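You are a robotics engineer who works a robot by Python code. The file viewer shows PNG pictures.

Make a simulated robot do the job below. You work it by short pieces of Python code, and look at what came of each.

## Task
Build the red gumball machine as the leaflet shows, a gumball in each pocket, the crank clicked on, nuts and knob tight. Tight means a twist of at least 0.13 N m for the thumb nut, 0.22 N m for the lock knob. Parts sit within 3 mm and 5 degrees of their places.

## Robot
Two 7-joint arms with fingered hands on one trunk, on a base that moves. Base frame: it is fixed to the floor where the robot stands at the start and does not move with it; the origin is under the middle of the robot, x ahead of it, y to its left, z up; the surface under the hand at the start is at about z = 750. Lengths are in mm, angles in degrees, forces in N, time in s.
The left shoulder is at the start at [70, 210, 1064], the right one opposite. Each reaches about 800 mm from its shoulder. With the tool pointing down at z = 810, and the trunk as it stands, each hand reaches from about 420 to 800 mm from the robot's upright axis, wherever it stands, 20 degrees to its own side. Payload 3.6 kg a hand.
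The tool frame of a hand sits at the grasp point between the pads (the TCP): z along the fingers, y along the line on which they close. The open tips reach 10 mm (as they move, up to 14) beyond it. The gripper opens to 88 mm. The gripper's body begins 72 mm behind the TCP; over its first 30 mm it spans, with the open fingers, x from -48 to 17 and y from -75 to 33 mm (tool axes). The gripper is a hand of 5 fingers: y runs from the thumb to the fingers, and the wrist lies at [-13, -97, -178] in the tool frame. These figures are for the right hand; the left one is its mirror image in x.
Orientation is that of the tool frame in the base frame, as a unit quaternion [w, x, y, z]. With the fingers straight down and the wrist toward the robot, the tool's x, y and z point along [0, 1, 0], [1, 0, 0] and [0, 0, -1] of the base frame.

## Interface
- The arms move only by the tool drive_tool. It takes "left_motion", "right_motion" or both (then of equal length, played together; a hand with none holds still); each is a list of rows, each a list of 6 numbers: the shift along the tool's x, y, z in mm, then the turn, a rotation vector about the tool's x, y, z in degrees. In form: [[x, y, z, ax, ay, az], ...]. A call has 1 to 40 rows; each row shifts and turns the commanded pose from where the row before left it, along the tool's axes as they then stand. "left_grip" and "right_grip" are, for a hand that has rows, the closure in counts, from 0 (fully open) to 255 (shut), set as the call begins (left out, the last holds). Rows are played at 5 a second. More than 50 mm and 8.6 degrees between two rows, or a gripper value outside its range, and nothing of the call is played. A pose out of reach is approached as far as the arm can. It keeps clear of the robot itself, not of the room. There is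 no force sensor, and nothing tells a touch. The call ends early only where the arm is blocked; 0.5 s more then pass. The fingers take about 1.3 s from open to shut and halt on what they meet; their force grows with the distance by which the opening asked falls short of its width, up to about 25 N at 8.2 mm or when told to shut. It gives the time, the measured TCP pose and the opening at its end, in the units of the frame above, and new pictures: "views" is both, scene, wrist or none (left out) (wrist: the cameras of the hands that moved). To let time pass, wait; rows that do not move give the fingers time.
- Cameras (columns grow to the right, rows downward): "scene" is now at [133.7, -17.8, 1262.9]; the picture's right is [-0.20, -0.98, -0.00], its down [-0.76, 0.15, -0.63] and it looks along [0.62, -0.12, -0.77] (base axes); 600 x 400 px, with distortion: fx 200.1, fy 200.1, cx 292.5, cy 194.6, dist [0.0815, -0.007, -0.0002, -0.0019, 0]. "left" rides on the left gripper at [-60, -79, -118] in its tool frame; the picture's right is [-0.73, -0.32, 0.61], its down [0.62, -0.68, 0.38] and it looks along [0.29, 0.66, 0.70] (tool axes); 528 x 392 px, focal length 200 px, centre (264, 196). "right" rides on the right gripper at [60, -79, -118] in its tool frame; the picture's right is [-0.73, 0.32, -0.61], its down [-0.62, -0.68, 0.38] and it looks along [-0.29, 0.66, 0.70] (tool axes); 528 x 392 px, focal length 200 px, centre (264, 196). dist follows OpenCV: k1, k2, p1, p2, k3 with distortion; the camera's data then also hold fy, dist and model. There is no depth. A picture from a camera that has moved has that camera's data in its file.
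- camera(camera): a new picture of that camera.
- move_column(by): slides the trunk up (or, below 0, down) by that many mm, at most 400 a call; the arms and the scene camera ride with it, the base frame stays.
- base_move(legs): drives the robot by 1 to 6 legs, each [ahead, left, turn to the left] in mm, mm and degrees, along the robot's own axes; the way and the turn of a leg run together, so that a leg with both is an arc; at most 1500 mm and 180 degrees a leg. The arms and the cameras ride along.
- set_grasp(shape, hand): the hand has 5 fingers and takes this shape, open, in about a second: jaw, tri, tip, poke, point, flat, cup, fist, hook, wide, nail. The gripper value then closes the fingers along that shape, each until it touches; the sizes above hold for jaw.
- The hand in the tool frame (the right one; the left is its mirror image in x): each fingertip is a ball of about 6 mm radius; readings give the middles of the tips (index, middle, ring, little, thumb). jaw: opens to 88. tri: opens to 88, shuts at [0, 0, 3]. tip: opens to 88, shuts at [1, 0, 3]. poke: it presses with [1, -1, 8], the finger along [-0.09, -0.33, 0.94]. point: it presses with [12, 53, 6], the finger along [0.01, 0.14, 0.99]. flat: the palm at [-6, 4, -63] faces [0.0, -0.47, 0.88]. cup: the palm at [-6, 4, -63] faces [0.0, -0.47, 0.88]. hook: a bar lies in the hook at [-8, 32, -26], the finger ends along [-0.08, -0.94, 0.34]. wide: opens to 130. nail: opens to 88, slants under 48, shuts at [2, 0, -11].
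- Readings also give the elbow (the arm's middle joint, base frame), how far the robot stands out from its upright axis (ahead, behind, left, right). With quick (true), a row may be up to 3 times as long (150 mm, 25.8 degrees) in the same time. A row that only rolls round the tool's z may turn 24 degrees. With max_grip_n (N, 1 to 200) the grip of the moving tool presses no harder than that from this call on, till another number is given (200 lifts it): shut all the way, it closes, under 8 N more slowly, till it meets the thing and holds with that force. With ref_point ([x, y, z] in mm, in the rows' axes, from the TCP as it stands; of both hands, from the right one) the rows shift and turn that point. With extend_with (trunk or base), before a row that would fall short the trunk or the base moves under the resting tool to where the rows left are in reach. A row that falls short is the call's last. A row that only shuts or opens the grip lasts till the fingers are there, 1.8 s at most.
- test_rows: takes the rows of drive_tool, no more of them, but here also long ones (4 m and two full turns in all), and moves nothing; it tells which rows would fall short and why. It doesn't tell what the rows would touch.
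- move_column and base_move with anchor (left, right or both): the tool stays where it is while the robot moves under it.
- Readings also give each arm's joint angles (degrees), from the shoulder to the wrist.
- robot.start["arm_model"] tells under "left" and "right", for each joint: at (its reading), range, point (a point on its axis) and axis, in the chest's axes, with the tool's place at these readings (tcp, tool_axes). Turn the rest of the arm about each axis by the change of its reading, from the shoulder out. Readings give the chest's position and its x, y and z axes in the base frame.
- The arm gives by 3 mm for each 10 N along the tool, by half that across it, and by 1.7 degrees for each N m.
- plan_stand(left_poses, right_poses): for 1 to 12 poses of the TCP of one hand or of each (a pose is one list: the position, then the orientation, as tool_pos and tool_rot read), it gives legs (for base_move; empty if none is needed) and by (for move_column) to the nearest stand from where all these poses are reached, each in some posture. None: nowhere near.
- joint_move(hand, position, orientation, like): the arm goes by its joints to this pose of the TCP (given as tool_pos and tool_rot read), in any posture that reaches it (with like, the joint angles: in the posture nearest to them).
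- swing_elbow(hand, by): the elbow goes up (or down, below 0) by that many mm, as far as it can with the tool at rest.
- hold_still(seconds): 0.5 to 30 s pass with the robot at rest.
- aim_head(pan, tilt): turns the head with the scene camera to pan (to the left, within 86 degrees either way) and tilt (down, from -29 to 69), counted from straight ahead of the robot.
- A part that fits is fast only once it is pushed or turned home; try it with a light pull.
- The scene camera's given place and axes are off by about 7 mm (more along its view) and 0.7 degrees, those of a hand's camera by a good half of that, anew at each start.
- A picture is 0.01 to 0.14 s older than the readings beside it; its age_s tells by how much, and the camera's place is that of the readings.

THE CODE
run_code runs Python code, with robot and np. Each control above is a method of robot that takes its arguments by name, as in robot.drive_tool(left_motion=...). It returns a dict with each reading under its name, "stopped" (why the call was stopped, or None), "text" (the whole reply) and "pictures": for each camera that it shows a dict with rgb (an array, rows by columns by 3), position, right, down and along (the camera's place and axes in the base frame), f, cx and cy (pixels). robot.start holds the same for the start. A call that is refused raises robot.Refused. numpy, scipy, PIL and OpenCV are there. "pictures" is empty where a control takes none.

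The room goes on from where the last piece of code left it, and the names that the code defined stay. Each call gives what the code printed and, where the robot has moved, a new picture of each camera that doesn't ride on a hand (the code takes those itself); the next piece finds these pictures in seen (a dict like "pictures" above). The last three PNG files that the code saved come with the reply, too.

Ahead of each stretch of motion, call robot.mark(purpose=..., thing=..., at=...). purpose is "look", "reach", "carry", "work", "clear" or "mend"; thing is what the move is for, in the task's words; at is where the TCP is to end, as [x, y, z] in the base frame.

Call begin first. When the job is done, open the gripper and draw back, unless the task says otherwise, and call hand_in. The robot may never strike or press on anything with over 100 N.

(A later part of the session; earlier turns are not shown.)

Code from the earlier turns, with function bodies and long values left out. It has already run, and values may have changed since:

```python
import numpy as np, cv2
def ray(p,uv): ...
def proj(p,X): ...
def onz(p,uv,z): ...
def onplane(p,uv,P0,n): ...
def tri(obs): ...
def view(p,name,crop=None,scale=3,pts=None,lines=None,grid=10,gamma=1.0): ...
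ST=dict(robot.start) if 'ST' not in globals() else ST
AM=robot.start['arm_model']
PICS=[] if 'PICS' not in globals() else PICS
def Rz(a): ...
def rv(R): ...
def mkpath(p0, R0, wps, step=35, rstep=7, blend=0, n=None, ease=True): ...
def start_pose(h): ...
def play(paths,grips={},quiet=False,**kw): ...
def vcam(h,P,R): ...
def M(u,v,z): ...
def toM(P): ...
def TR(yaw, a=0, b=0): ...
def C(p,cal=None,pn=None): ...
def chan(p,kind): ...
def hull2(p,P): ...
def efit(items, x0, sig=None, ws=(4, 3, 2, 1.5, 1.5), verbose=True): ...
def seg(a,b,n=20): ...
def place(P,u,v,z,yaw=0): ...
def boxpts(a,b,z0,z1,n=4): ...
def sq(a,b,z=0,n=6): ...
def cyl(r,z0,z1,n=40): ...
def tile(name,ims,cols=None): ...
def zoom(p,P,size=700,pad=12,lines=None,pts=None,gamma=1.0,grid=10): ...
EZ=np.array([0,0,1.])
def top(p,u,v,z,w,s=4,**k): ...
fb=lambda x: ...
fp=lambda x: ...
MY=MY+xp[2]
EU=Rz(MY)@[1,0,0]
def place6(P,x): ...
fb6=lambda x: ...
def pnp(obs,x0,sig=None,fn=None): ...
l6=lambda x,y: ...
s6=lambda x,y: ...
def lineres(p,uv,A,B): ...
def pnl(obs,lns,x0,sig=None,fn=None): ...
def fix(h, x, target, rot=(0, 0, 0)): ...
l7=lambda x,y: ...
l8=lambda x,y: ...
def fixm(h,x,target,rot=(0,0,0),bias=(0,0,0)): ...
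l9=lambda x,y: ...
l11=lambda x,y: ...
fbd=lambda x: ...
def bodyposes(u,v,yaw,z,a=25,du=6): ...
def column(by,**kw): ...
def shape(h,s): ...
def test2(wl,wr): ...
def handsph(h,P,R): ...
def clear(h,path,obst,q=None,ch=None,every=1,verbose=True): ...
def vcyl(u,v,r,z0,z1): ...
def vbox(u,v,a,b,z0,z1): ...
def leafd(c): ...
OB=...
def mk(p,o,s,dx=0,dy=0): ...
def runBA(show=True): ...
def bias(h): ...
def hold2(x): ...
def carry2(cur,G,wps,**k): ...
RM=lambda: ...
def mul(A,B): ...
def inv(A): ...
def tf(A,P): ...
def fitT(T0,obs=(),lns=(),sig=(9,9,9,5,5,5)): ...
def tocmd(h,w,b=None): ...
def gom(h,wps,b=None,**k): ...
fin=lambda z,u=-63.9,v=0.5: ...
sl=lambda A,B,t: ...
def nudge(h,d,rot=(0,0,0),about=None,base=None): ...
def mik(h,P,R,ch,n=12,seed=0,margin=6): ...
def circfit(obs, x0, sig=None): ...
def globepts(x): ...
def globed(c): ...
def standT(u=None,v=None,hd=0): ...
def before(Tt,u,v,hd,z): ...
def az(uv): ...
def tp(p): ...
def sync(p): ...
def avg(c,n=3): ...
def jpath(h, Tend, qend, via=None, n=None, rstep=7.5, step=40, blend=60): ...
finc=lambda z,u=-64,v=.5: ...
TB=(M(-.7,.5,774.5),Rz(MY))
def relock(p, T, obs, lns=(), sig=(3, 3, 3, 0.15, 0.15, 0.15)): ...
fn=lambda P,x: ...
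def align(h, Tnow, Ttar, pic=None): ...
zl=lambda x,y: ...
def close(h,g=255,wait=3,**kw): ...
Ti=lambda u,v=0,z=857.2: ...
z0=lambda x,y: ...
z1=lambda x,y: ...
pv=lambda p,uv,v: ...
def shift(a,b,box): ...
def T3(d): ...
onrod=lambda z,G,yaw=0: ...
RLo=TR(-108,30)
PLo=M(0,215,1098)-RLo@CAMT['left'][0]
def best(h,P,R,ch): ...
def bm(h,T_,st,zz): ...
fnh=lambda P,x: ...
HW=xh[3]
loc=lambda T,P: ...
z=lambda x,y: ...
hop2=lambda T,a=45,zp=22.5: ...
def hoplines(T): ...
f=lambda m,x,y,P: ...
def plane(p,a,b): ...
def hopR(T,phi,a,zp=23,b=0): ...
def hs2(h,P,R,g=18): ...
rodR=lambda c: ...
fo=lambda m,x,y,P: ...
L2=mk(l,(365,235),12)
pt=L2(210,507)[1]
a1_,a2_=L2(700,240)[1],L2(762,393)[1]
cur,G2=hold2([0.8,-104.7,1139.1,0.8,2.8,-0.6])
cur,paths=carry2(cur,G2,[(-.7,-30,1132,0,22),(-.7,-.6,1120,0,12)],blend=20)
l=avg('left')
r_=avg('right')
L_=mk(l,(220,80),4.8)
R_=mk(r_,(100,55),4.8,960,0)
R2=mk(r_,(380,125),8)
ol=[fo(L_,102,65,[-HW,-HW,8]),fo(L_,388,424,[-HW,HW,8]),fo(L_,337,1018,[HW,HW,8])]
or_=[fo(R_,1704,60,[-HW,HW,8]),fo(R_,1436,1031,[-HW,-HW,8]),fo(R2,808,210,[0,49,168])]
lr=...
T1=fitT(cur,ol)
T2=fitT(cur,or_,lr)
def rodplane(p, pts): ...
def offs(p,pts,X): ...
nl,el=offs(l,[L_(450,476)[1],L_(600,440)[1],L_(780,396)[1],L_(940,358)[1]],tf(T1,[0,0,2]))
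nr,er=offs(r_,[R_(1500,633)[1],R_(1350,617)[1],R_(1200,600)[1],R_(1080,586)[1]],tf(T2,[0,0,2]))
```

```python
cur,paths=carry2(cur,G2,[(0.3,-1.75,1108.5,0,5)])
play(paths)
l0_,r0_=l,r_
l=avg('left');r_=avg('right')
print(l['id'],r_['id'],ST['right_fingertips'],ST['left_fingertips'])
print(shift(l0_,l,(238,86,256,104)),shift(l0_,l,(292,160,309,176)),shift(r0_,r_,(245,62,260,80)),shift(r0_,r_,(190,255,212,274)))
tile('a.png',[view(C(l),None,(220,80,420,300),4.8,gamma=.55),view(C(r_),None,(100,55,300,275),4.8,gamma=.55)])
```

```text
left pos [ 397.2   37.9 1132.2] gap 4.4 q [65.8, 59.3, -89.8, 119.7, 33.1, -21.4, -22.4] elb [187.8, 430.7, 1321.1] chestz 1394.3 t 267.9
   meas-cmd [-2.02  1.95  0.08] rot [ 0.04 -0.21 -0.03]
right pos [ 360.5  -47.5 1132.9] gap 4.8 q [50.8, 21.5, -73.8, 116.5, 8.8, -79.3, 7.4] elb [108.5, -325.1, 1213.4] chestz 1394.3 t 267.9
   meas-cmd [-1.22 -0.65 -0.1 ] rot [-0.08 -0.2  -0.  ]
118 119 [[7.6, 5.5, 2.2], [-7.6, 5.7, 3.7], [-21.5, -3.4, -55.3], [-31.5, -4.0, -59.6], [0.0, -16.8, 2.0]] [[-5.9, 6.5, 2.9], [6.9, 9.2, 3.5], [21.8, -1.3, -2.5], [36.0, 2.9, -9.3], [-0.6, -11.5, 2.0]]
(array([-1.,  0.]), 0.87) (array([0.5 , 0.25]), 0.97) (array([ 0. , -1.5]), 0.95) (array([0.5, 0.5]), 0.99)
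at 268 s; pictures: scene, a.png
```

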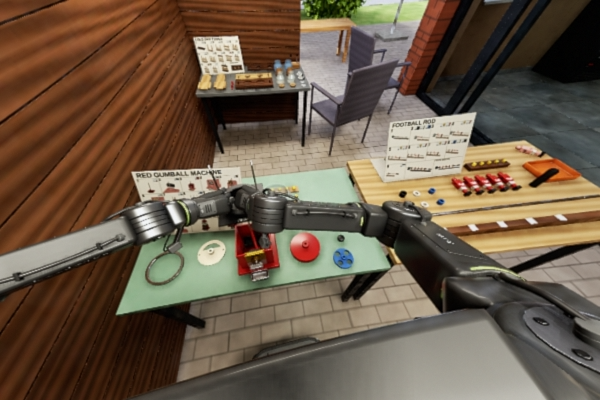

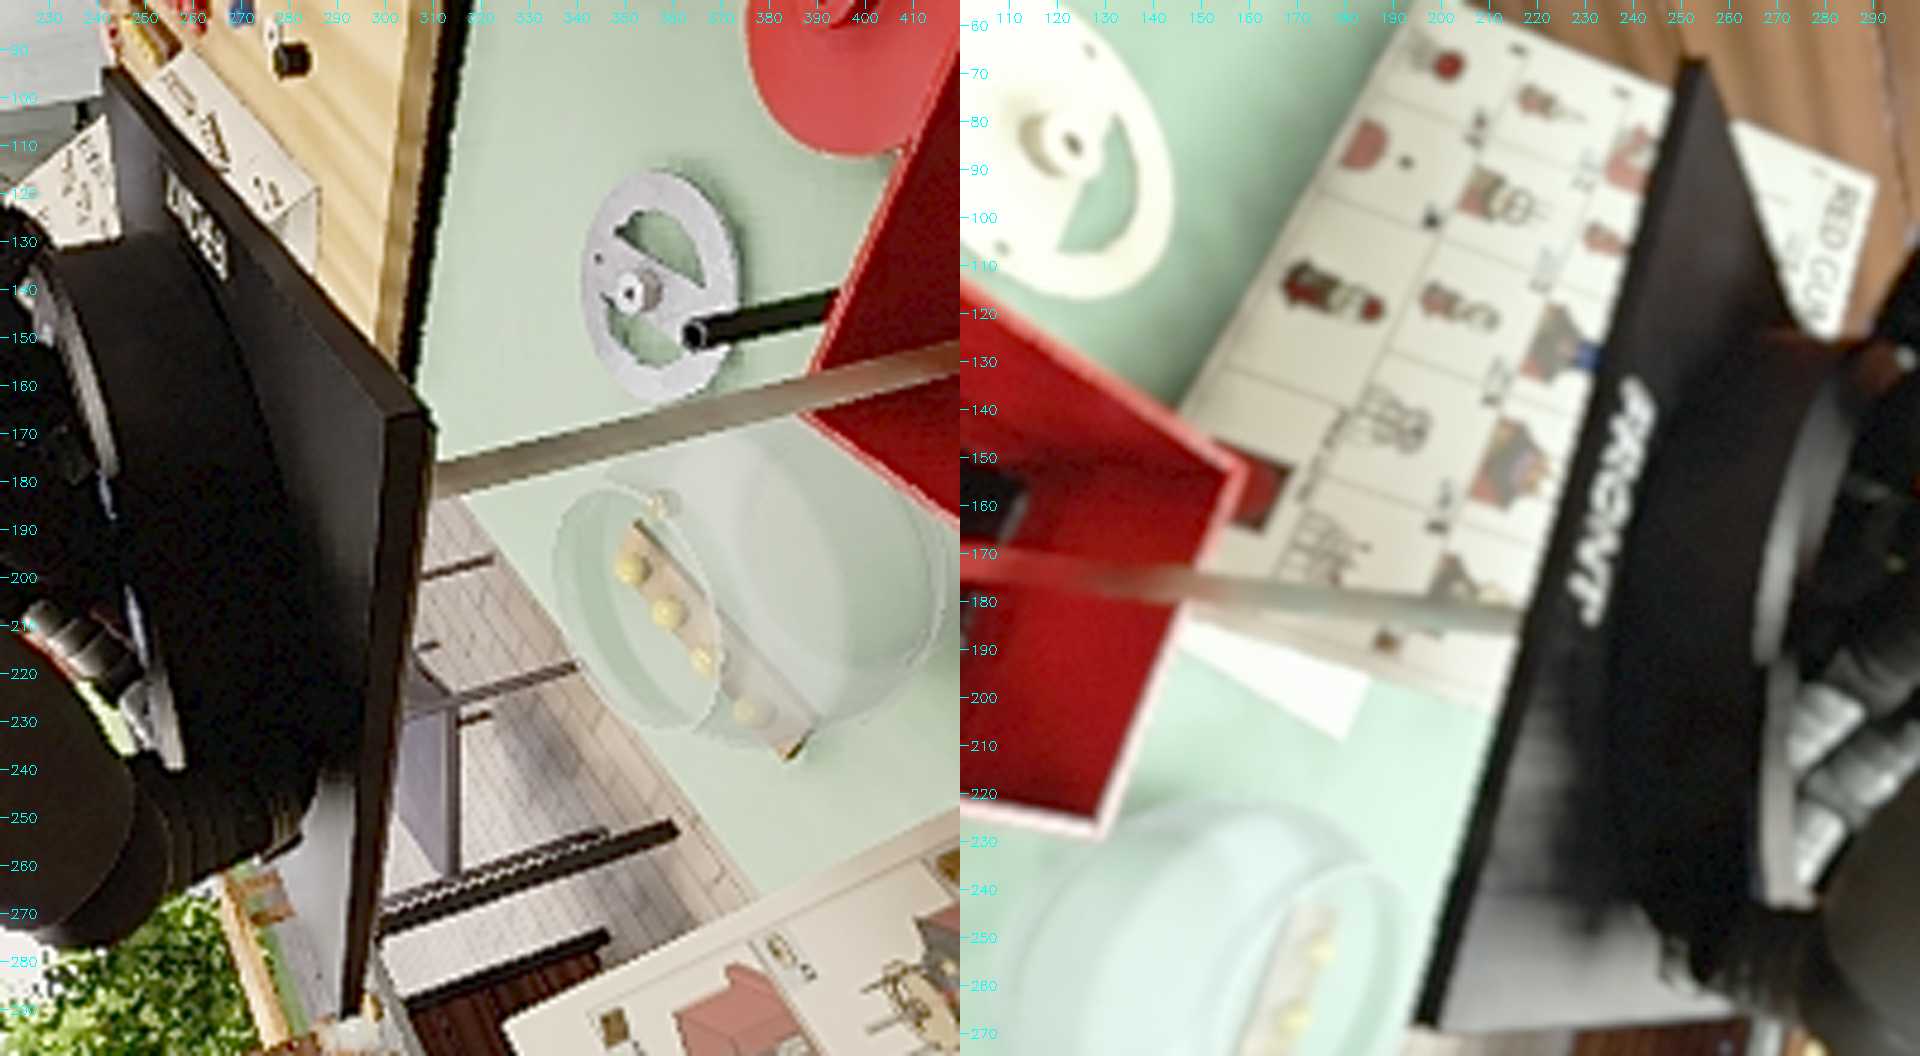

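```python
L_=mk(l,(220,80),4.8);R_=mk(r_,(100,55),4.8,960,0)
T1=mul(mul(tp(l),inv(tp(l0_))),T1);T2=mul(mul(tp(r_),inv(tp(r0_))),T2)
nl,el=offs(l,[L_(450,479)[1],L_(600,441)[1],L_(780,396)[1],L_(940,358)[1]],tf(T1,[0,0,2]))
nr,er=offs(r_,[R_(1500,620)[1],R_(1350,603)[1],R_(1200,587)[1],R_(1080,573)[1]],tf(T2,[0,0,2]))
print('hole - rod',np.linalg.solve(np.array([nl[:2],nr[:2]]),[el[:2].mean(),er[:2].mean()]),toM(T1[0]),toM(T2[0]))
```

```text
left offset [-0.63 -0.28  0.04 -0.1 ] normal [0.75 0.67 0.  ]
right offset [-1.4  -1.56 -1.5  -1.75] normal [-0.31  0.95  0.  ]
hole - rod [ 0.6  -1.36] [  -1.75    0.3  1108.48] [   0.32   -1.03 1107.72]
at 268 s; pictures: none, as the robot has not moved
```

```python
cur,paths=carry2(cur,G2,[(-0.15,-0.7,1106.5,0,2),(-0.15,-0.7,1097,0,3)])
play(paths)
l0_,r0_=l,r_
l=avg('left');r_=avg('right')
print(l['id'],r_['id'],ST['right_fingertips'],ST['left_fingertips'])
print(shift(l0_,l,(238,86,256,104)),shift(l0_,l,(292,160,309,176)),shift(r0_,r_,(245,62,260,80)),shift(r0_,r_,(190,255,212,274)))
tile('a.png',[view(C(l),None,(220,80,420,300),4.8,gamma=.55),view(C(r_),None,(100,55,300,275),4.8,gamma=.55)])
```

```text
left pos [ 398.    38.4 1122. ] gap 4.4 q [63.7, 58.9, -89.3, 118.6, 31.2, -20.5, -22.1] elb [186.3, 430.3, 1312.1] chestz 1394.3 t 269.5
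   meas-cmd [-0.97  1.34  1.38] rot [ 0.04 -0.21 -0.03]
right pos [ 360.8  -45.7 1121.6] gap 4.6 q [49.7, 21.5, -74.5, 115.4, 7.5, -78.0, 7.7] elb [103.5, -321.9, 1212.2] chestz 1394.3 t 269.5
   meas-cmd [-0.67  0.04  0.1 ] rot [-0.08 -0.2  -0.  ]
120 121 [[5.5, 5.2, 3.1], [-7.4, 6.3, 3.6], [-21.5, -3.4, -55.3], [-31.5, -4.0, -59.6], [-1.0, -15.4, 1.6]] [[-5.9, 6.5, 2.9], [6.9, 9.2, 3.5], [21.8, -1.3, -2.5], [36.0, 2.9, -9.3], [-0.6, -11.5, 2.0]]
(array([-0.75, -0.25]), 0.84) (array([-1.75, -4.25]), 0.96) (array([-0.5 , -1.75]), 0.95) (array([0.5, 0.5]), 0.98)
at 270 s; pictures: scene, a.png
```

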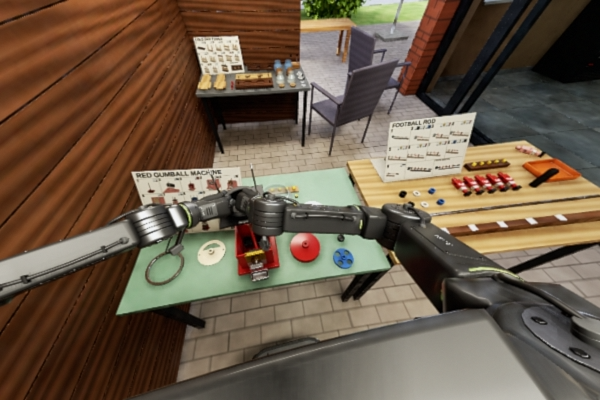

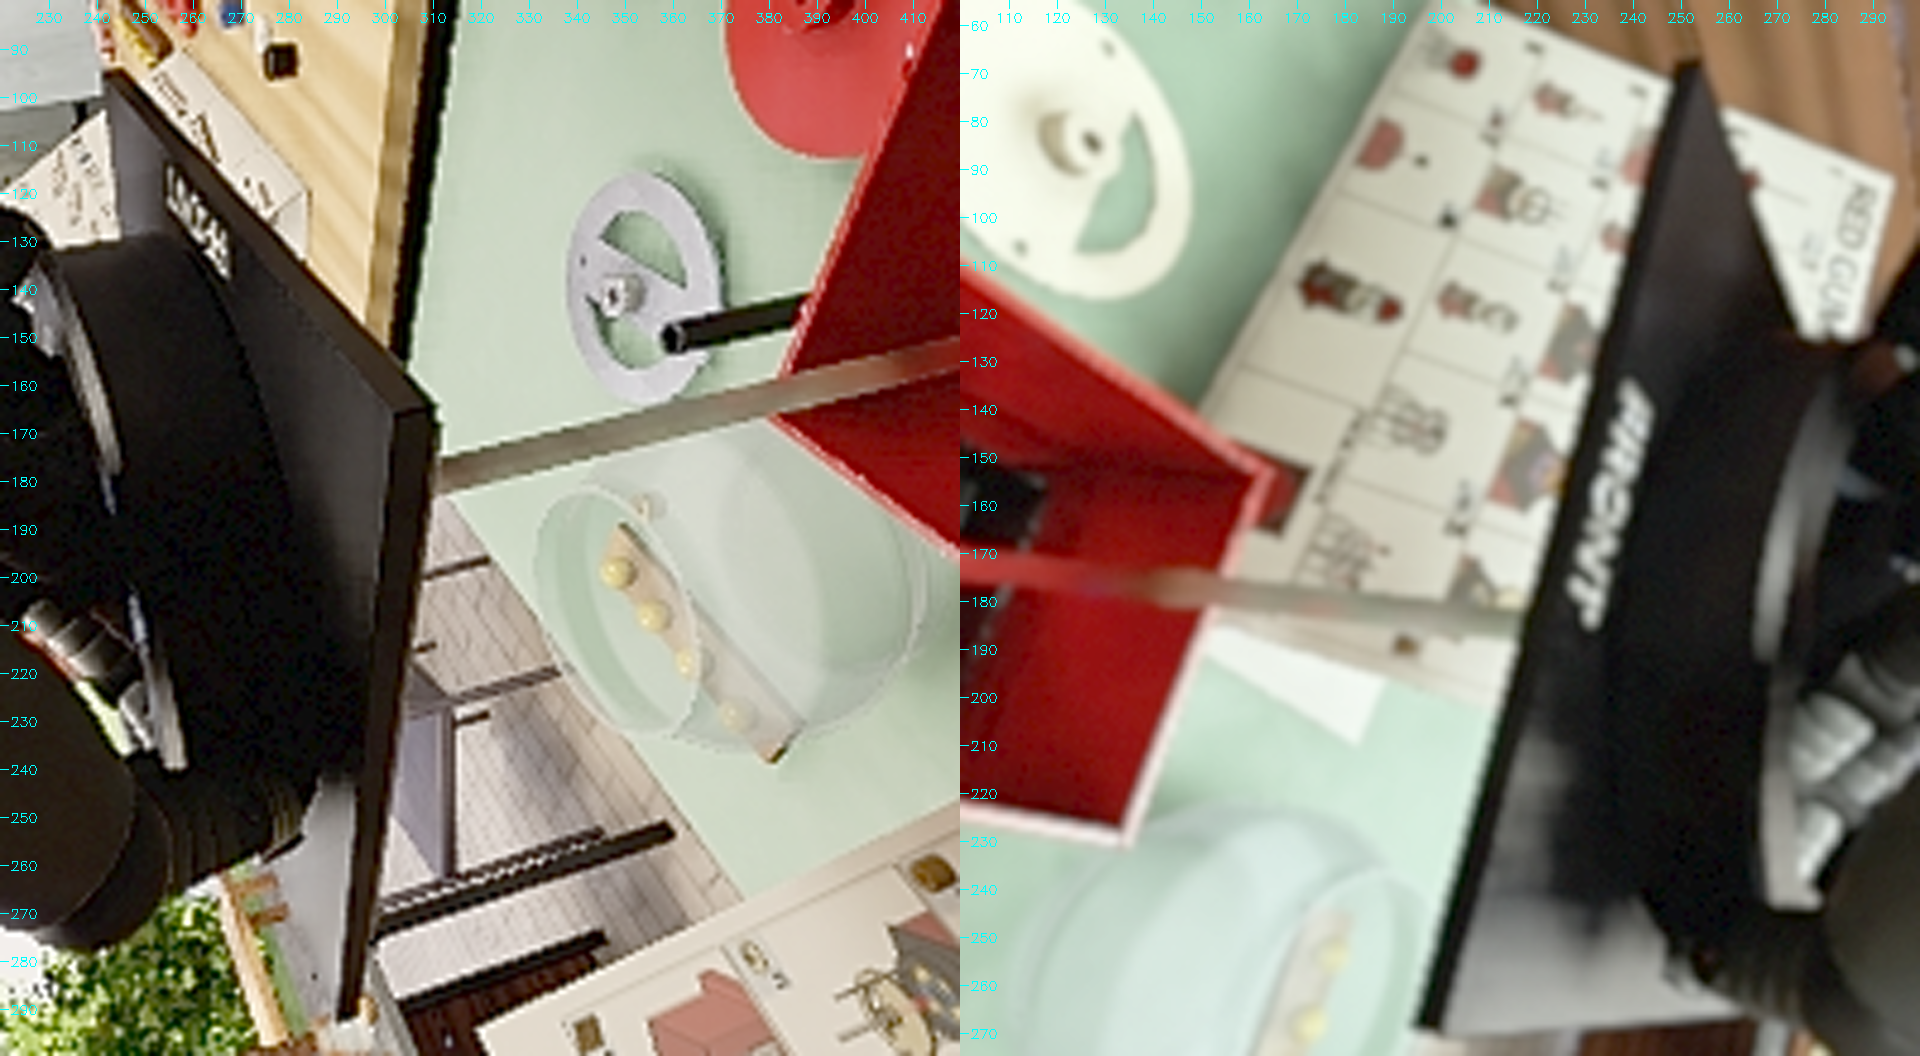

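```python
cur,paths=carry2(cur,G2,[(-0.15,-0.6,1087,0,4)])
play(paths)
l0_,r0_=l,r_
l=avg('left');r_=avg('right')
print(l['id'],r_['id'],ST['right_fingertips'],ST['left_fingertips'])
tile('a.png',[view(C(l),None,(220,80,420,300),4.8,gamma=.55),view(C(r_),None,(100,55,300,275),4.8,gamma=.55)])
```

```text
left pos [ 398.5   38.2 1112.5] gap 4.4 q [62.0, 58.3, -88.9, 117.4, 29.8, -19.7, -21.9] elb [185.5, 427.8, 1304.2] chestz 1394.4 t 270.9
   meas-cmd [-0.49  1.04  1.88] rot [ 0.09 -0.22 -0.13]
right pos [ 362.3  -46.2 1111.7] gap 4.5 q [48.8, 21.5, -75.0, 114.4, 6.3, -76.7, 8.1] elb [103.6, -321.5, 1204.3] chestz 1394.4 t 270.9
   meas-cmd [ 0.81 -0.56  0.2 ] rot [-0.08 -0.2  -0.  ]
122 123 [[5.5, 5.2, 3.1], [-7.4, 6.3, 3.6], [-21.5, -3.4, -55.3], [-31.5, -4.0, -59.6], [-1.0, -15.4, 1.6]] [[-5.9, 6.5, 2.9], [6.9, 9.2, 3.5], [21.8, -1.3, -2.5], [36.0, 2.9, -9.3], [-2.7, -11.3, 2.1]]
at 271 s; pictures: scene, a.png
```

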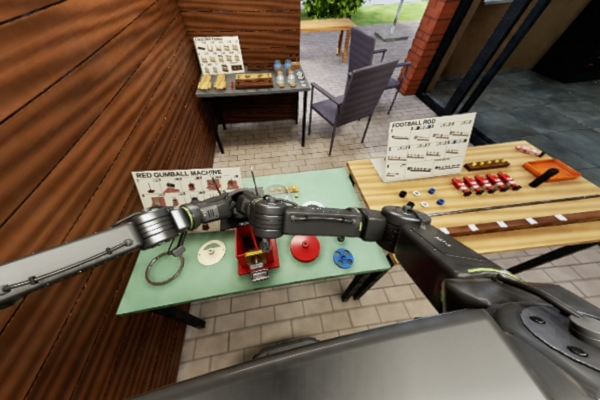

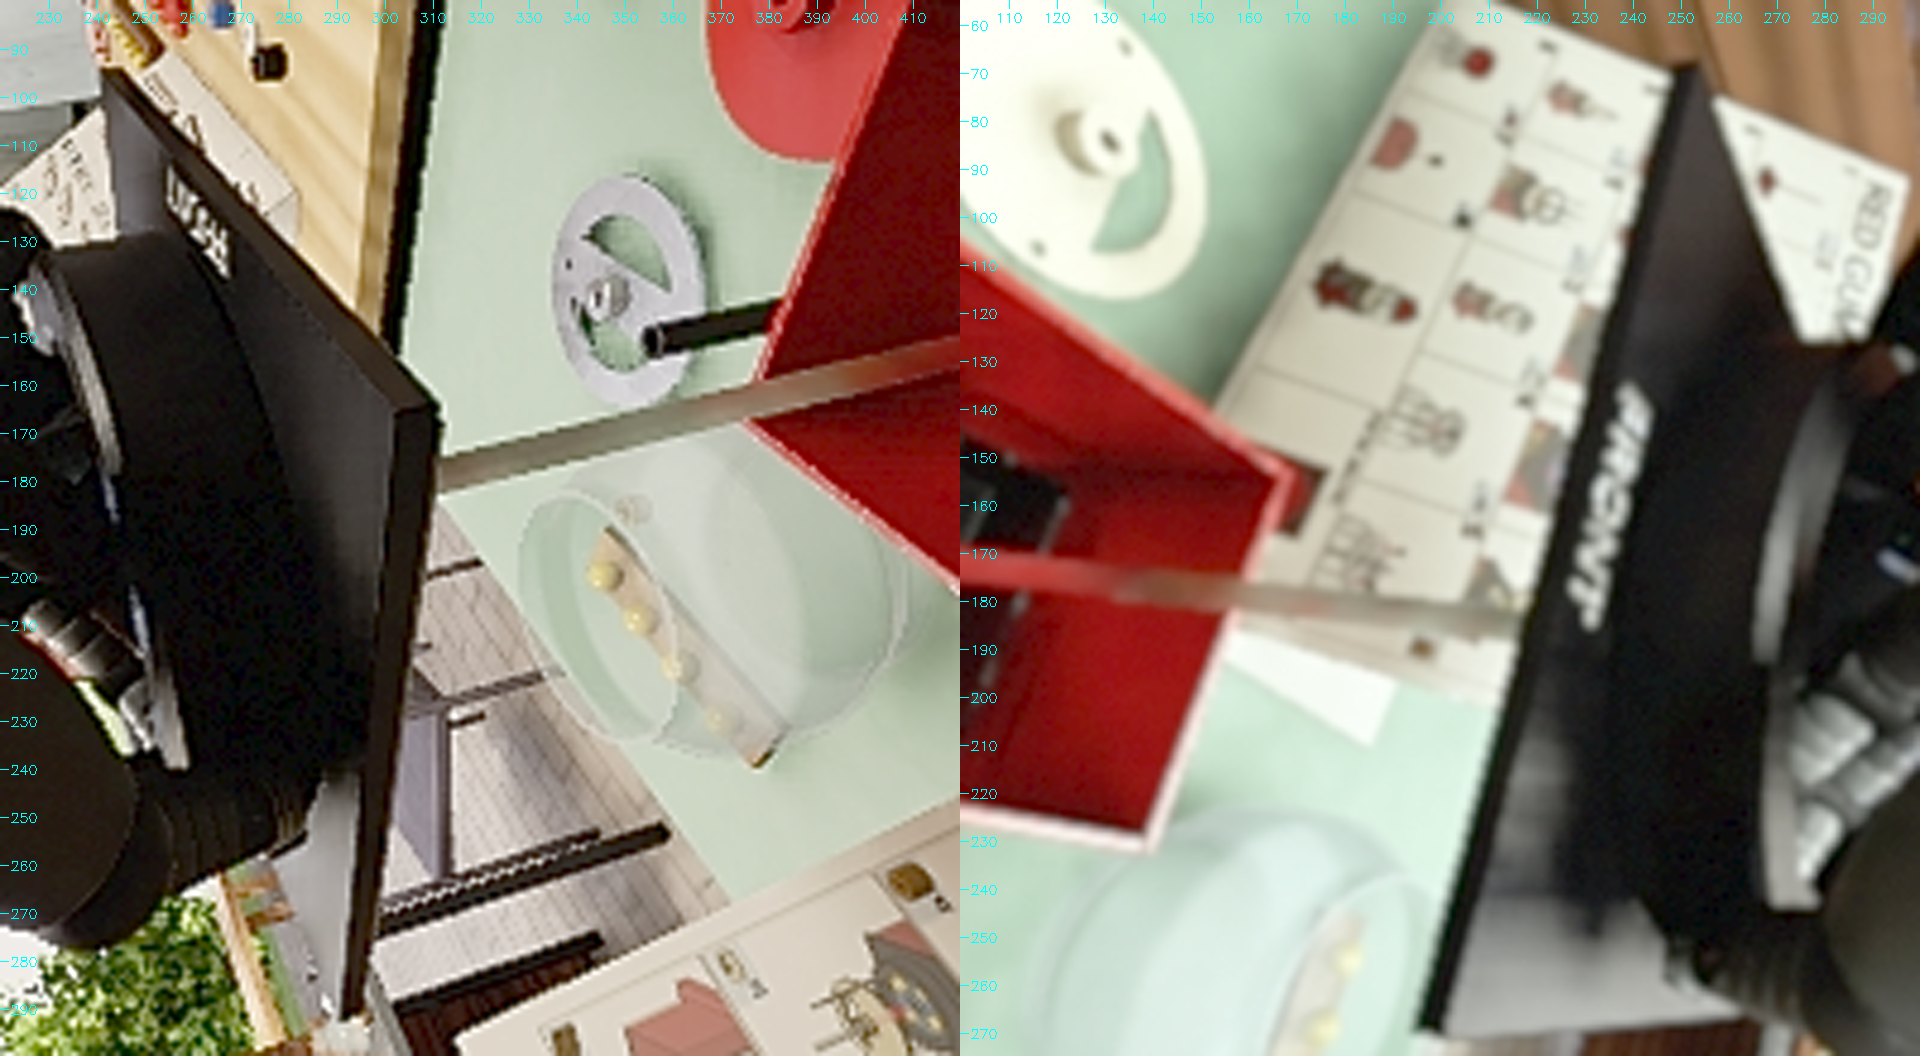

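```python
cur,paths=carry2(cur,G2,[(-0.3,-0.3,1050,0,9),(-0.5,0.2,906,0,18)])
play(paths)
l0_,r0_=l,r_
l=avg('left');r_=avg('right')
print(l['id'],r_['id'],ST['right_fingertips'],ST['left_fingertips'])
tile('a.png',[view(C(l),None,(220,80,420,300),4.8,gamma=.55),view(C(r_),None,(100,55,300,275),4.8,gamma=.55)])
```

```text
left pos [397.5  39.  931. ] gap 4.1 q [34.3, 43.3, -77.3, 88.0, 10.1, -2.4, -23.1] elb [153.5, 378.5, 1199.4] chestz 1394.7 t 274.2
   meas-cmd [-1.29  0.99  1.38] rot [ 0.11 -0.16  0.14]
right pos [361.8 -46.6 930.9] gap 4.6 q [35.6, 17.5, -82.5, 87.3, -14.6, -51.8, 20.2] elb [59.3, -289.1, 1152.4] chestz 1394.7 t 274.2
   meas-cmd [ 0.5  -1.81  0.4 ] rot [ 0.03 -0.2   0.07]
124 125 [[5.5, 5.2, 3.1], [-6.9, 7.5, 3.8], [-21.5, -3.4, -55.3], [-31.5, -4.0, -59.6], [-1.0, -15.4, 1.6]] [[-6.2, 7.4, 3.4], [6.9, 9.2, 3.5], [21.8, -1.3, -2.5], [36.0, 2.9, -9.3], [-2.7, -11.3, 2.1]]
at 274 s; pictures: scene, a.png
```

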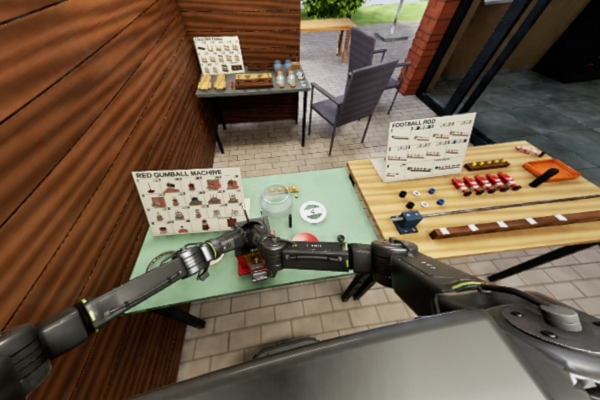

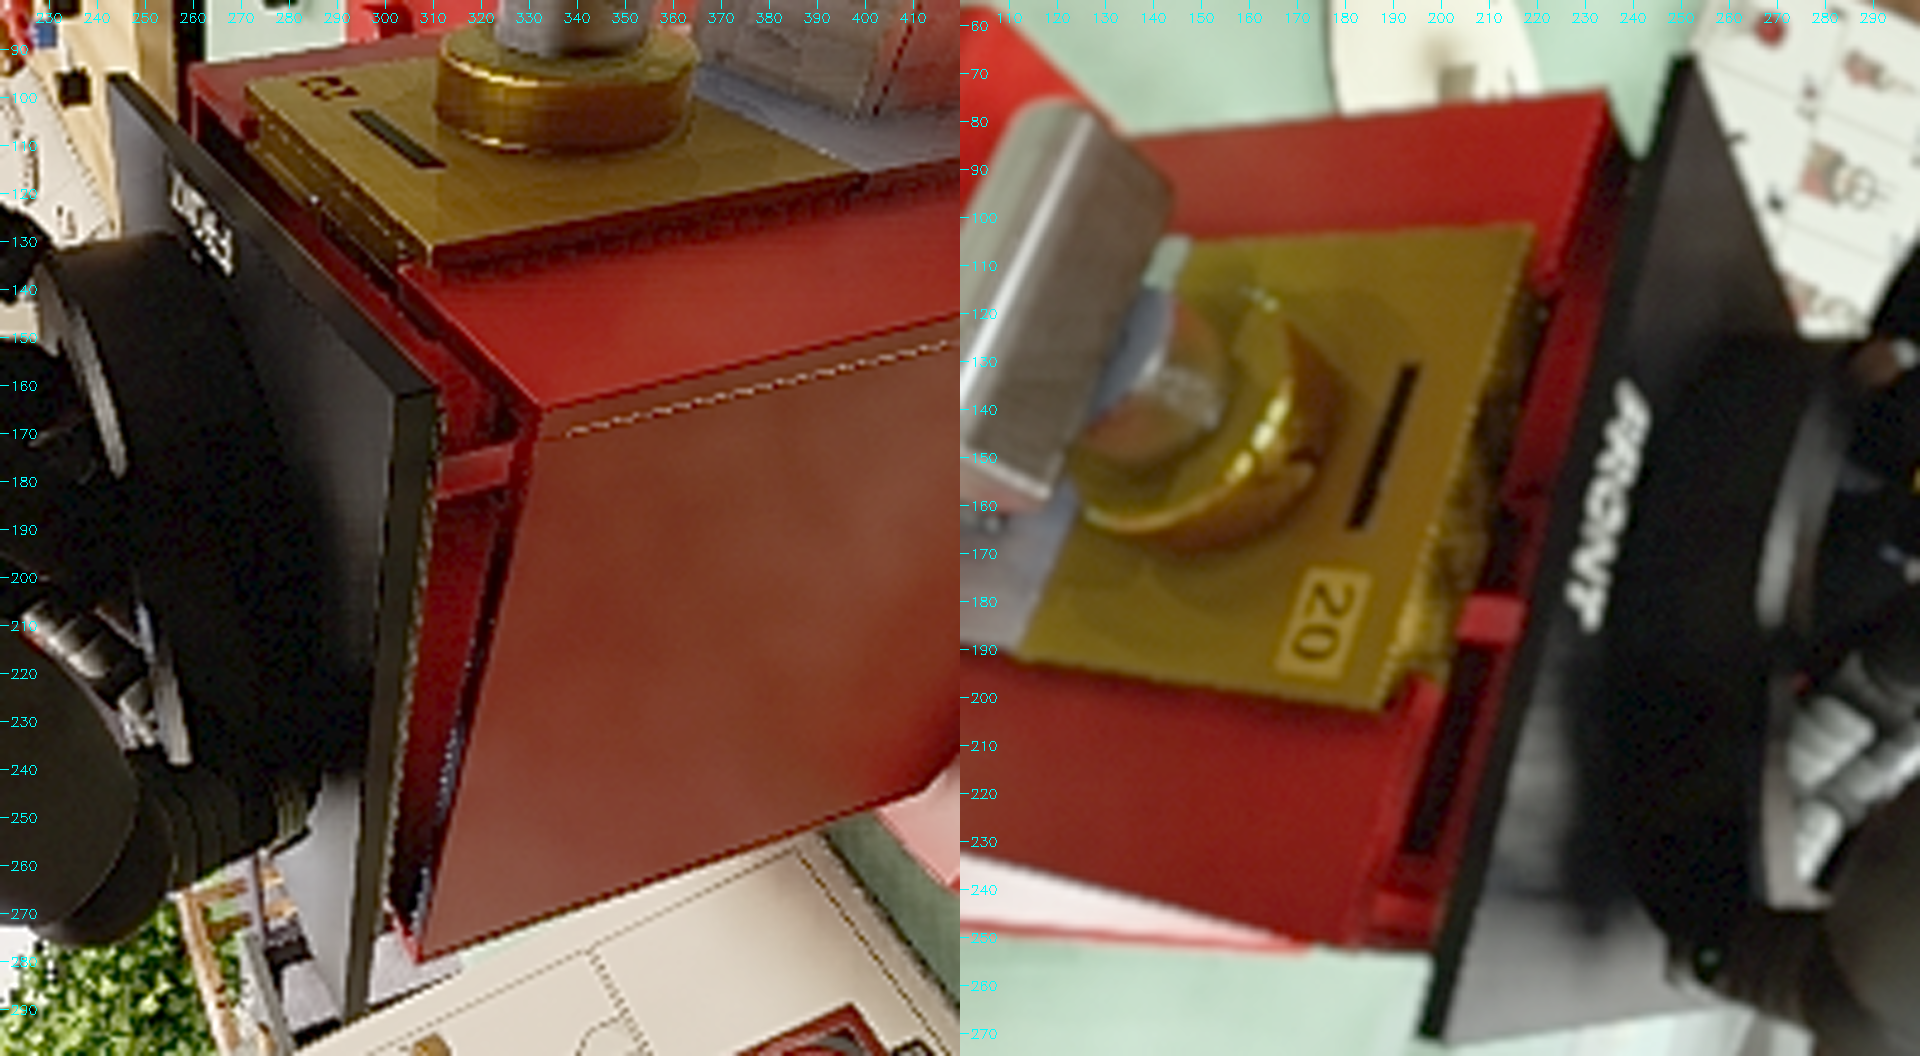

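```python
L_=mk(l,(220,80),4.8);R_=mk(r_,(100,55),4.8,960,0)
B_=65.2;H_=123.2
T1=fitT(cur,[fo(L_,108,77,[-HW,-HW,8]),fo(L_,393,398,[-HW,HW,8]),fo(L_,342,1020,[HW,HW,8])])
Tb=fitT(TB,[fo(L_,190,66,[-B_,-B_,H_]),fo(L_,541,410,[-B_,B_,H_]),fo(L_,419,962,[B_,B_,H_]),fo(L_,925,789,[B_,B_,0])])
X=mul(inv(Tb),T1);print('left: hopper in body',X[0],rv(X[1]))
T2=fitT(cur,[fo(R_,1694,54,[-HW,HW,8]),fo(R_,1444,1047,[-HW,-HW,8])],[(r_,R_(1740,1006)[1],[-HW,-HW,8],[HW,-HW,8]),(r_,R_(1797,320)[1],[-HW,HW,8],[HW,HW,8])],sig=(9,9,9,1,1,5))
Tb2=fitT(TB,[fo(R_,1606,90,[-B_,B_,H_]),fo(R_,1345,950,[-B_,-B_,H_])],[(r_,R_(1130,136)[1],[-B_,B_,H_],[-B_,B_,0]),(r_,R_(970,855)[1],[-B_,-B_,H_],[-B_,-B_,0]),(r_,R_(1640,153)[1],[-B_,B_,H_],[B_,B_,H_])],sig=(9,9,9,.5,.5,5))
X=mul(inv(Tb2),T2);print('right: hopper in body',X[0],rv(X[1]))
```

```text
pnl [ 0.02 -0.44  0.79  0.12 -0.65  2.33] sd [0.47 0.52 0.35 0.24 0.24 0.17] 
 res [-0.   -0.03 -0.    0.02  0.01 -0.01]
pnl [-1.29 -0.34  0.16 -0.3  -0.03 -0.37] sd [0.54 0.47 0.37 0.18 0.15 0.17] 
 res [ 0.16  0.07  0.02 -0.01 -0.25  0.19  0.07 -0.26]
left: hopper in body [  1.59  -1.08 132.12] [ 0.42 -0.62  2.7 ]
pnl [ 1.17 -0.38  0.31 -0.03  0.08  2.16] sd [0.41 0.26 0.41 0.22 0.36 0.29] 
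 res [-0.02  0.   -0.01 -0.03 -0.05  0.04]
pnl [ 1.23  1.21 -0.1   0.02  0.03  0.11] sd [0.58 0.61 0.42 0.19 0.21 0.36] 
 res [ 0.29 -0.24 -0.    0.04  0.09 -0.03 -0.37]
right: hopper in body [  0.08  -1.85 131.91] [-0.05  0.05  2.05]
at 274 s; pictures: none, as the robot has not moved
```

```python
cur,paths=carry2(cur,G2,[(-0.8,1.0,900,-2.4,3),(-0.8,1.0,892,-2.4,3)],rstep=1.5)
play(paths)
l=avg('left');r_=avg('right')
print(l['id'],r_['id'],ST['right_fingertips'],ST['left_fingertips'])
tile('a.png',[view(C(l),None,(220,80,420,300),4.8,gamma=.55),view(C(r_),None,(100,55,300,275),4.8,gamma=.55)])
```

```text
left pos [398.2  38.7 919.4] gap 4.1 q [36.8, 42.2, -81.2, 83.4, 10.5, 2.3, -22.9] elb [161.0, 373.8, 1201.4] chestz 1395.1 t 275.9
   meas-cmd [-2.42  0.31  3.78] rot [ 0.02 -0.08  0.31]
right pos [359.9 -44.1 917.4] gap 4.6 q [33.9, 15.3, -81.8, 84.0, -17.3, -52.6, 22.4] elb [54.0, -277.8, 1144.5] chestz 1395.1 t 275.9
   meas-cmd [ 0.22 -1.33  0.9 ] rot [-0.07 -0.22 -0.03]
126 127 [[5.5, 5.2, 3.1], [-6.3, 6.1, 3.1], [-21.5, -3.4, -55.3], [-31.5, -4.0, -59.6], [-1.0, -15.4, 1.6]] [[-6.2, 7.4, 3.4], [6.9, 9.2, 3.5], [21.8, -1.3, -2.5], [36.0, 2.9, -9.3], [-2.7, -11.3, 2.1]]
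at 276 s; pictures: scene, a.png
```

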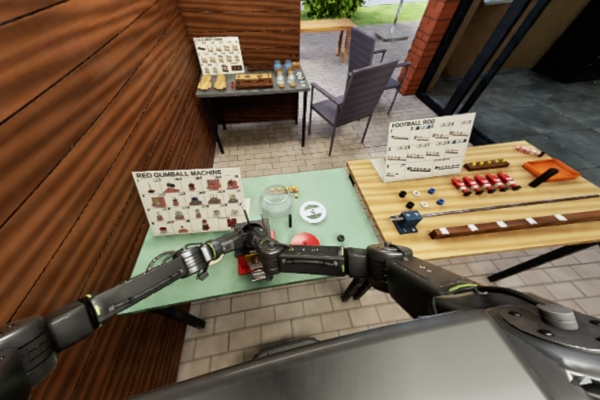

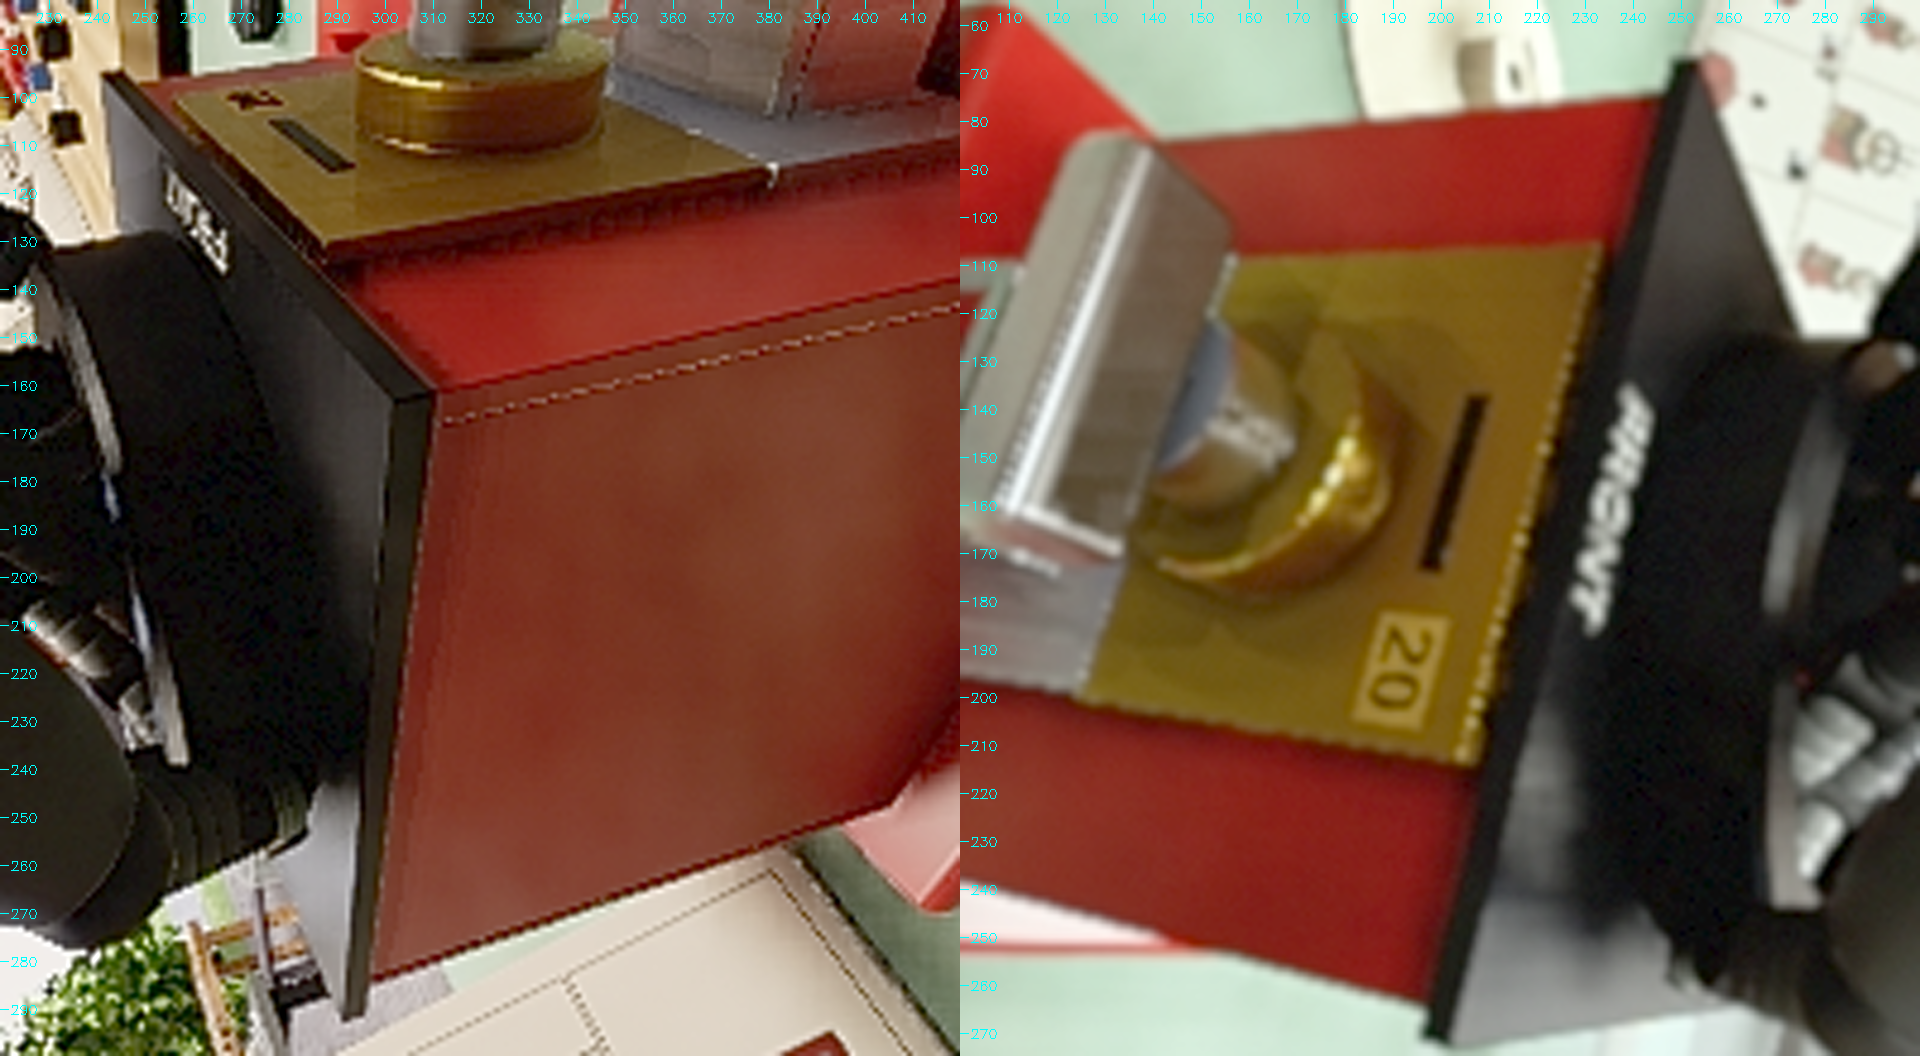

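```python
Lp=mk(PICS[124],(220,80),4.8);L_=mk(l,(220,80),4.8)
# brass plate's corners from the earlier picture (on the plane 3.x mm before the wall)
T1=fitT(cur,[fo(L_,102,76,[-HW,-HW,8]),fo(L_,393,401,[-HW,HW,8]),fo(L_,340,1023,[HW,HW,8])])
bp=[loc(Tb,onplane(C(PICS[124]),Lp(*xy)[1],tf(Tb,[-B_-3.5,0,0]),Tb[1][:,0])) for xy in [(430,247),(247,82),(866,170)]];print(bp)
Tb3=fitT(TB,[fo(L_,328,245,bp[0]),fo(L_,171,96,bp[1]),fo(L_,771,168,bp[2]),fo(L_,890,806,[B_,B_,0])],[(l,L_(380,978)[1],[B_,B_,0],[B_,B_,H_]),(l,L_(450,391)[1],[-B_,B_,0],[-B_,B_,H_])])
X=mul(inv(Tb3),T1);print('hopper in body',X[0],rv(X[1]),'seat would be',H_-4)
# wheel on the table
p=C(PICS[114]);s=avg('scene')
tile('a.png',[top(p,-104,-358,760,140,5),top(C(PICS[97]),-104,-358,760,140,5)])
```

```text
pnl [ 0.23  1.03  3.39 -0.48 -0.78  2.28] sd [0.45 0.53 0.35 0.25 0.23 0.16] 
 res [ 0.03 -0.02 -0.01  0.02  0.02 -0.03]
[array([-68.7 ,  32.9 , 120.15]), array([-68.7 , -39.65, 119.9 ]), array([-68.7 ,  34.68,  54.77])]
pnl [-0.74  0.22  0.7  -0.5  -0.11 -0.42] sd [0.43 0.48 0.38 0.26 0.18 0.17] 
 res [-0.54 -0.06  0.63  0.16  0.26 -0.14 -0.39 -0.35  0.43  0.01]
hopper in body [  1.09   0.27 120.2 ] [ 0.03 -0.68  0.3 ] seat would be 119.2
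at 276 s; pictures: a.png
```

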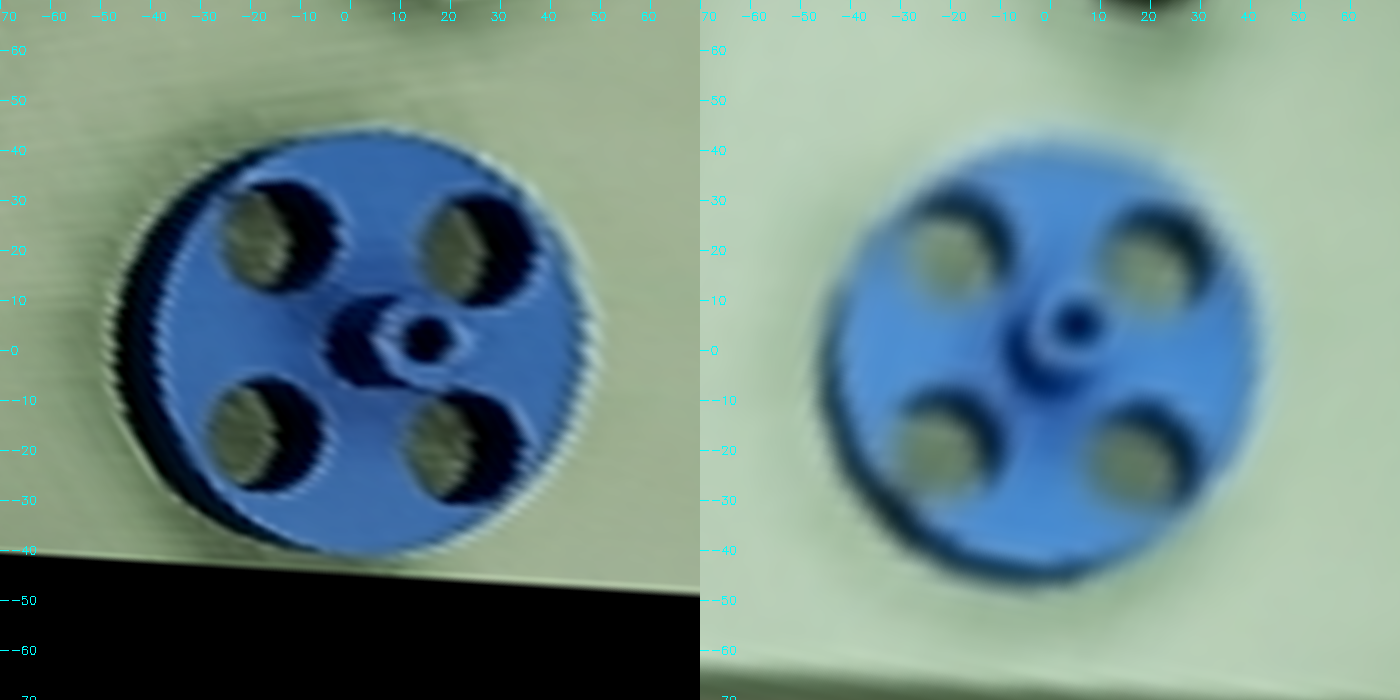

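```python
OB['hop']=vbox(-.7,.5,137,137,893,902);OB['cup']=vcyl(-.7,.5,55,900,925)
OB['rodL']=vcyl(-.7,49.5,2.5,900,1062);OB['rodR']=vcyl(-.7,-48.5,2.5,900,1062)
print(toM(PLo),proj(vcam('left',PLo,RLo),M(0,0,1105)),[np.round(toM(c)) for c,r in handsph('left',PLo,RLo)][:4])
print(AM['right']['range'])
st=(-521,-62,-.25)
for zz in (1395,1330,1270):
    print(zz,'obs',bm('left',(PLo,RLo),st,zz),end=' ')
    for yw,a in ((86,-55),(86,-45),(41,-55),(-4,-55)):
        print(f'| pick {yw},{a}',bm('right',(M(-104,-360,769),TR(yw,a)),st,zz),end=' ')
    for yw in (90,80):
      print(f'| put {yw}',[bm('right',(M(0,0,z_),TR(yw,-55)),st,zz) for z_ in(1140,1020,919)],end=' ')
    print()
```

```text
[  81.    105.35 1026.03] [154.26  89.67] [array([  66.,   73., 1024.]), array([  89.,   66., 1038.]), array([  93.,   65., 1056.]), array([  92.,  139., 1026.])]
[[-66.0, 170.0], [-23.0, 147.0], [-147.0, 147.0], [2.0, 144.0], [-164.0, 164.0], [-81.0, 81.0], [-172.0, 172.0]]
1395 obs  22 | pick 86,-55  22 | pick 86,-45  22 | pick 41,-55  22 | pick -4,-55  22 | put 90 [' 22', ' 22', ' 22'] | put 80 [' 22', ' 22', ' 22'] 
1330 obs  22 | pick 86,-55  22 | pick 86,-45  22 | pick 41,-55  22 | pick -4,-55  22 | put 90 [' 22', ' 22', ' 22'] | put 80 [' 22', ' 22', ' 22'] 
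1270 obs  22 | pick 86,-55  22 | pick 86,-45  22 | pick 41,-55  22 | pick -4,-55  22 | put 90 [' 22', ' 22', ' 22'] | put 80 [' 22', ' 22', ' 22']
at 276 s; pictures: none, as the robot has not moved
```

```python
pl,Rl=start_pose('left');pr,Rr=start_pose('right')
fR=Rz(MY-29)@[1,0,0]
pr1=pr-3.5*Rr[:,1]
wl=[(pl+Rz(MY)@[-14,0,18],Rl,12),(pl+Rz(MY)@[-48,6,42],Rl,22),(M(-30,135,990),sl(Rl,RLo,.5),30),(PLo,RLo,30)]
wr=[(pr1-6*fR+[0,0,18],Rr,12),(pr1-40*fR+[0,0,42],Rr,22),(M(-110,-200,940),TR(78,-45),35),(M(-125,-345,850),TR(86,-50),35)]
a_=mkpath(pl,Rl,wl,blend=25);b_=mkpath(pr1,Rr,wr,blend=40);n=max(len(a_),len(b_))
a_=mkpath(pl,Rl,wl,blend=25,n=n);b_=mkpath(pr1,Rr,wr,blend=40,n=n)
O_={k:OB[k] for k in('rod','rodL','rodR','leaf','crank','lid','tab2','wall','table')}
clear('left',a_[5:],O_);clear('right',b_[5:],O_);print(test2(wl,wr))
```

```text
left rows 11 ikerr 0.2 {'rod': (27, 0, 'hand1'), 'rodL': (17, 2, 'hand1'), 'rodR': (68, 0, 'hand1'), 'leaf': (164, 10, 'hand3'), 'crank': (73, 0, 'hand0'), 'lid': (226, 0, 'hand0'), 'tab2': (590, 0, 'hand0'), 'wall': (84, 3, 'fore'), 'table': (194, 0, 'hand0')} q [  93   29 -144   66   14   36   25]
right rows 11 ikerr 0.2 {'rod': (51, 0, 'hand1'), 'rodL': (94, 0, 'hand1'), 'rodR': (31, 0, 'hand2'), 'leaf': (252, 0, 'hand1'), 'crank': (67, 0, 'hand0'), 'lid': (80, 8, 'hand0'), 'tab2': (130, 10, 'hand12'), 'wall': (568, 0, 'hand6'), 'table': (85, 10, 'hand0')} q [-17  35 -13  82 -66  30  18]
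every row is in reach
left fingertips at the last pose, as now bent (base frame): [[481.0, 76.0, 1021.0], [489.0, 69.0, 1028.0], [503.0, 74.0, 1040.0], [508.0, 66.0, 1054.0], [492.0, 92.0, 1024.0]]
right fingertips at the last pose, as now bent (base frame): [[204.0, -321.0, 844.0], [211.0, -322.0, 853.0], [175.0, -323.0, 902.0], [177.0, -323.0, 912.0], [202.0, -341.0, 849.0]]
at 276 s; pictures: scene
```

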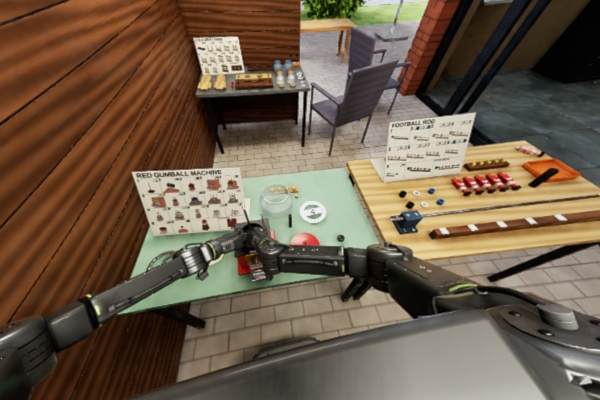

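```python
robot.mark(purpose='clear',thing='hopper',at=[float(x) for x in wr[1][0]])
play({'left':[(pl,Rl)]*4,'right':[(pr,Rr),((pr+pr1)/2,Rr),(pr1,Rr),(pr1,Rr)]},{'left':180,'right':180},quiet=True)
print(ST['left_fingertips'],ST['right_fingertips'])
play({'left':a_[:5],'right':b_[:5]},quiet=True) if False else None
r=play({'left':a_,'right':b_})
robot.mark(purpose='reach',thing='wheel',at=[float(x) for x in M(-104,-360,769)])
shape('right','tip')
l=avg('left');r_=avg('right');print(l['id'],r_['id'])
tile('b.png',[view(C(l),None,None,1.85,gamma=.7),view(C(r_),None,None,1.85,gamma=.7)])
```

```text
[[-4.0, 18.7, 3.2], [10.1, 19.8, 2.4], [22.7, 18.5, -0.6], [35.1, 20.7, -10.2], [0.5, -19.5, 3.3]] [[7.6, 20.4, 3.4], [-7.0, 19.5, 4.2], [-20.5, -6.0, -46.9], [-30.7, -6.2, -53.5], [0.3, -20.6, 1.4]]
left pos [ 484.2   80.6 1027.6] gap 25.9 q [92.1, 32.9, -139.4, 69.7, 6.4, 33.5, 29.5] elb [269.7, 313.7, 1381.0] chestz 1393.6 t 282.3
   meas-cmd [-4.09  1.52  1.57] rot [ 0.13 -0.03  0.41]
right pos [ 202.9 -326.6  851.3] gap 26.4 q [22.1, 59.5, -86.5, 82.9, -123.5, -25.2, 111.5] elb [-83.6, -449.8, 1227.8] chestz 1393.6 t 282.3
   meas-cmd [ 0.28 -1.15  1.3 ] rot [-0.34 -0.3   0.06]
right tip [[1.2, 48.5, 2.0], [-8.1, -3.6, -37.2], [-20.5, -6.0, -46.9], [-30.7, -6.2, -53.5], [0.3, -48.9, 2.0]] 82.8
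129 130
at 283 s; pictures: scene, b.png
```

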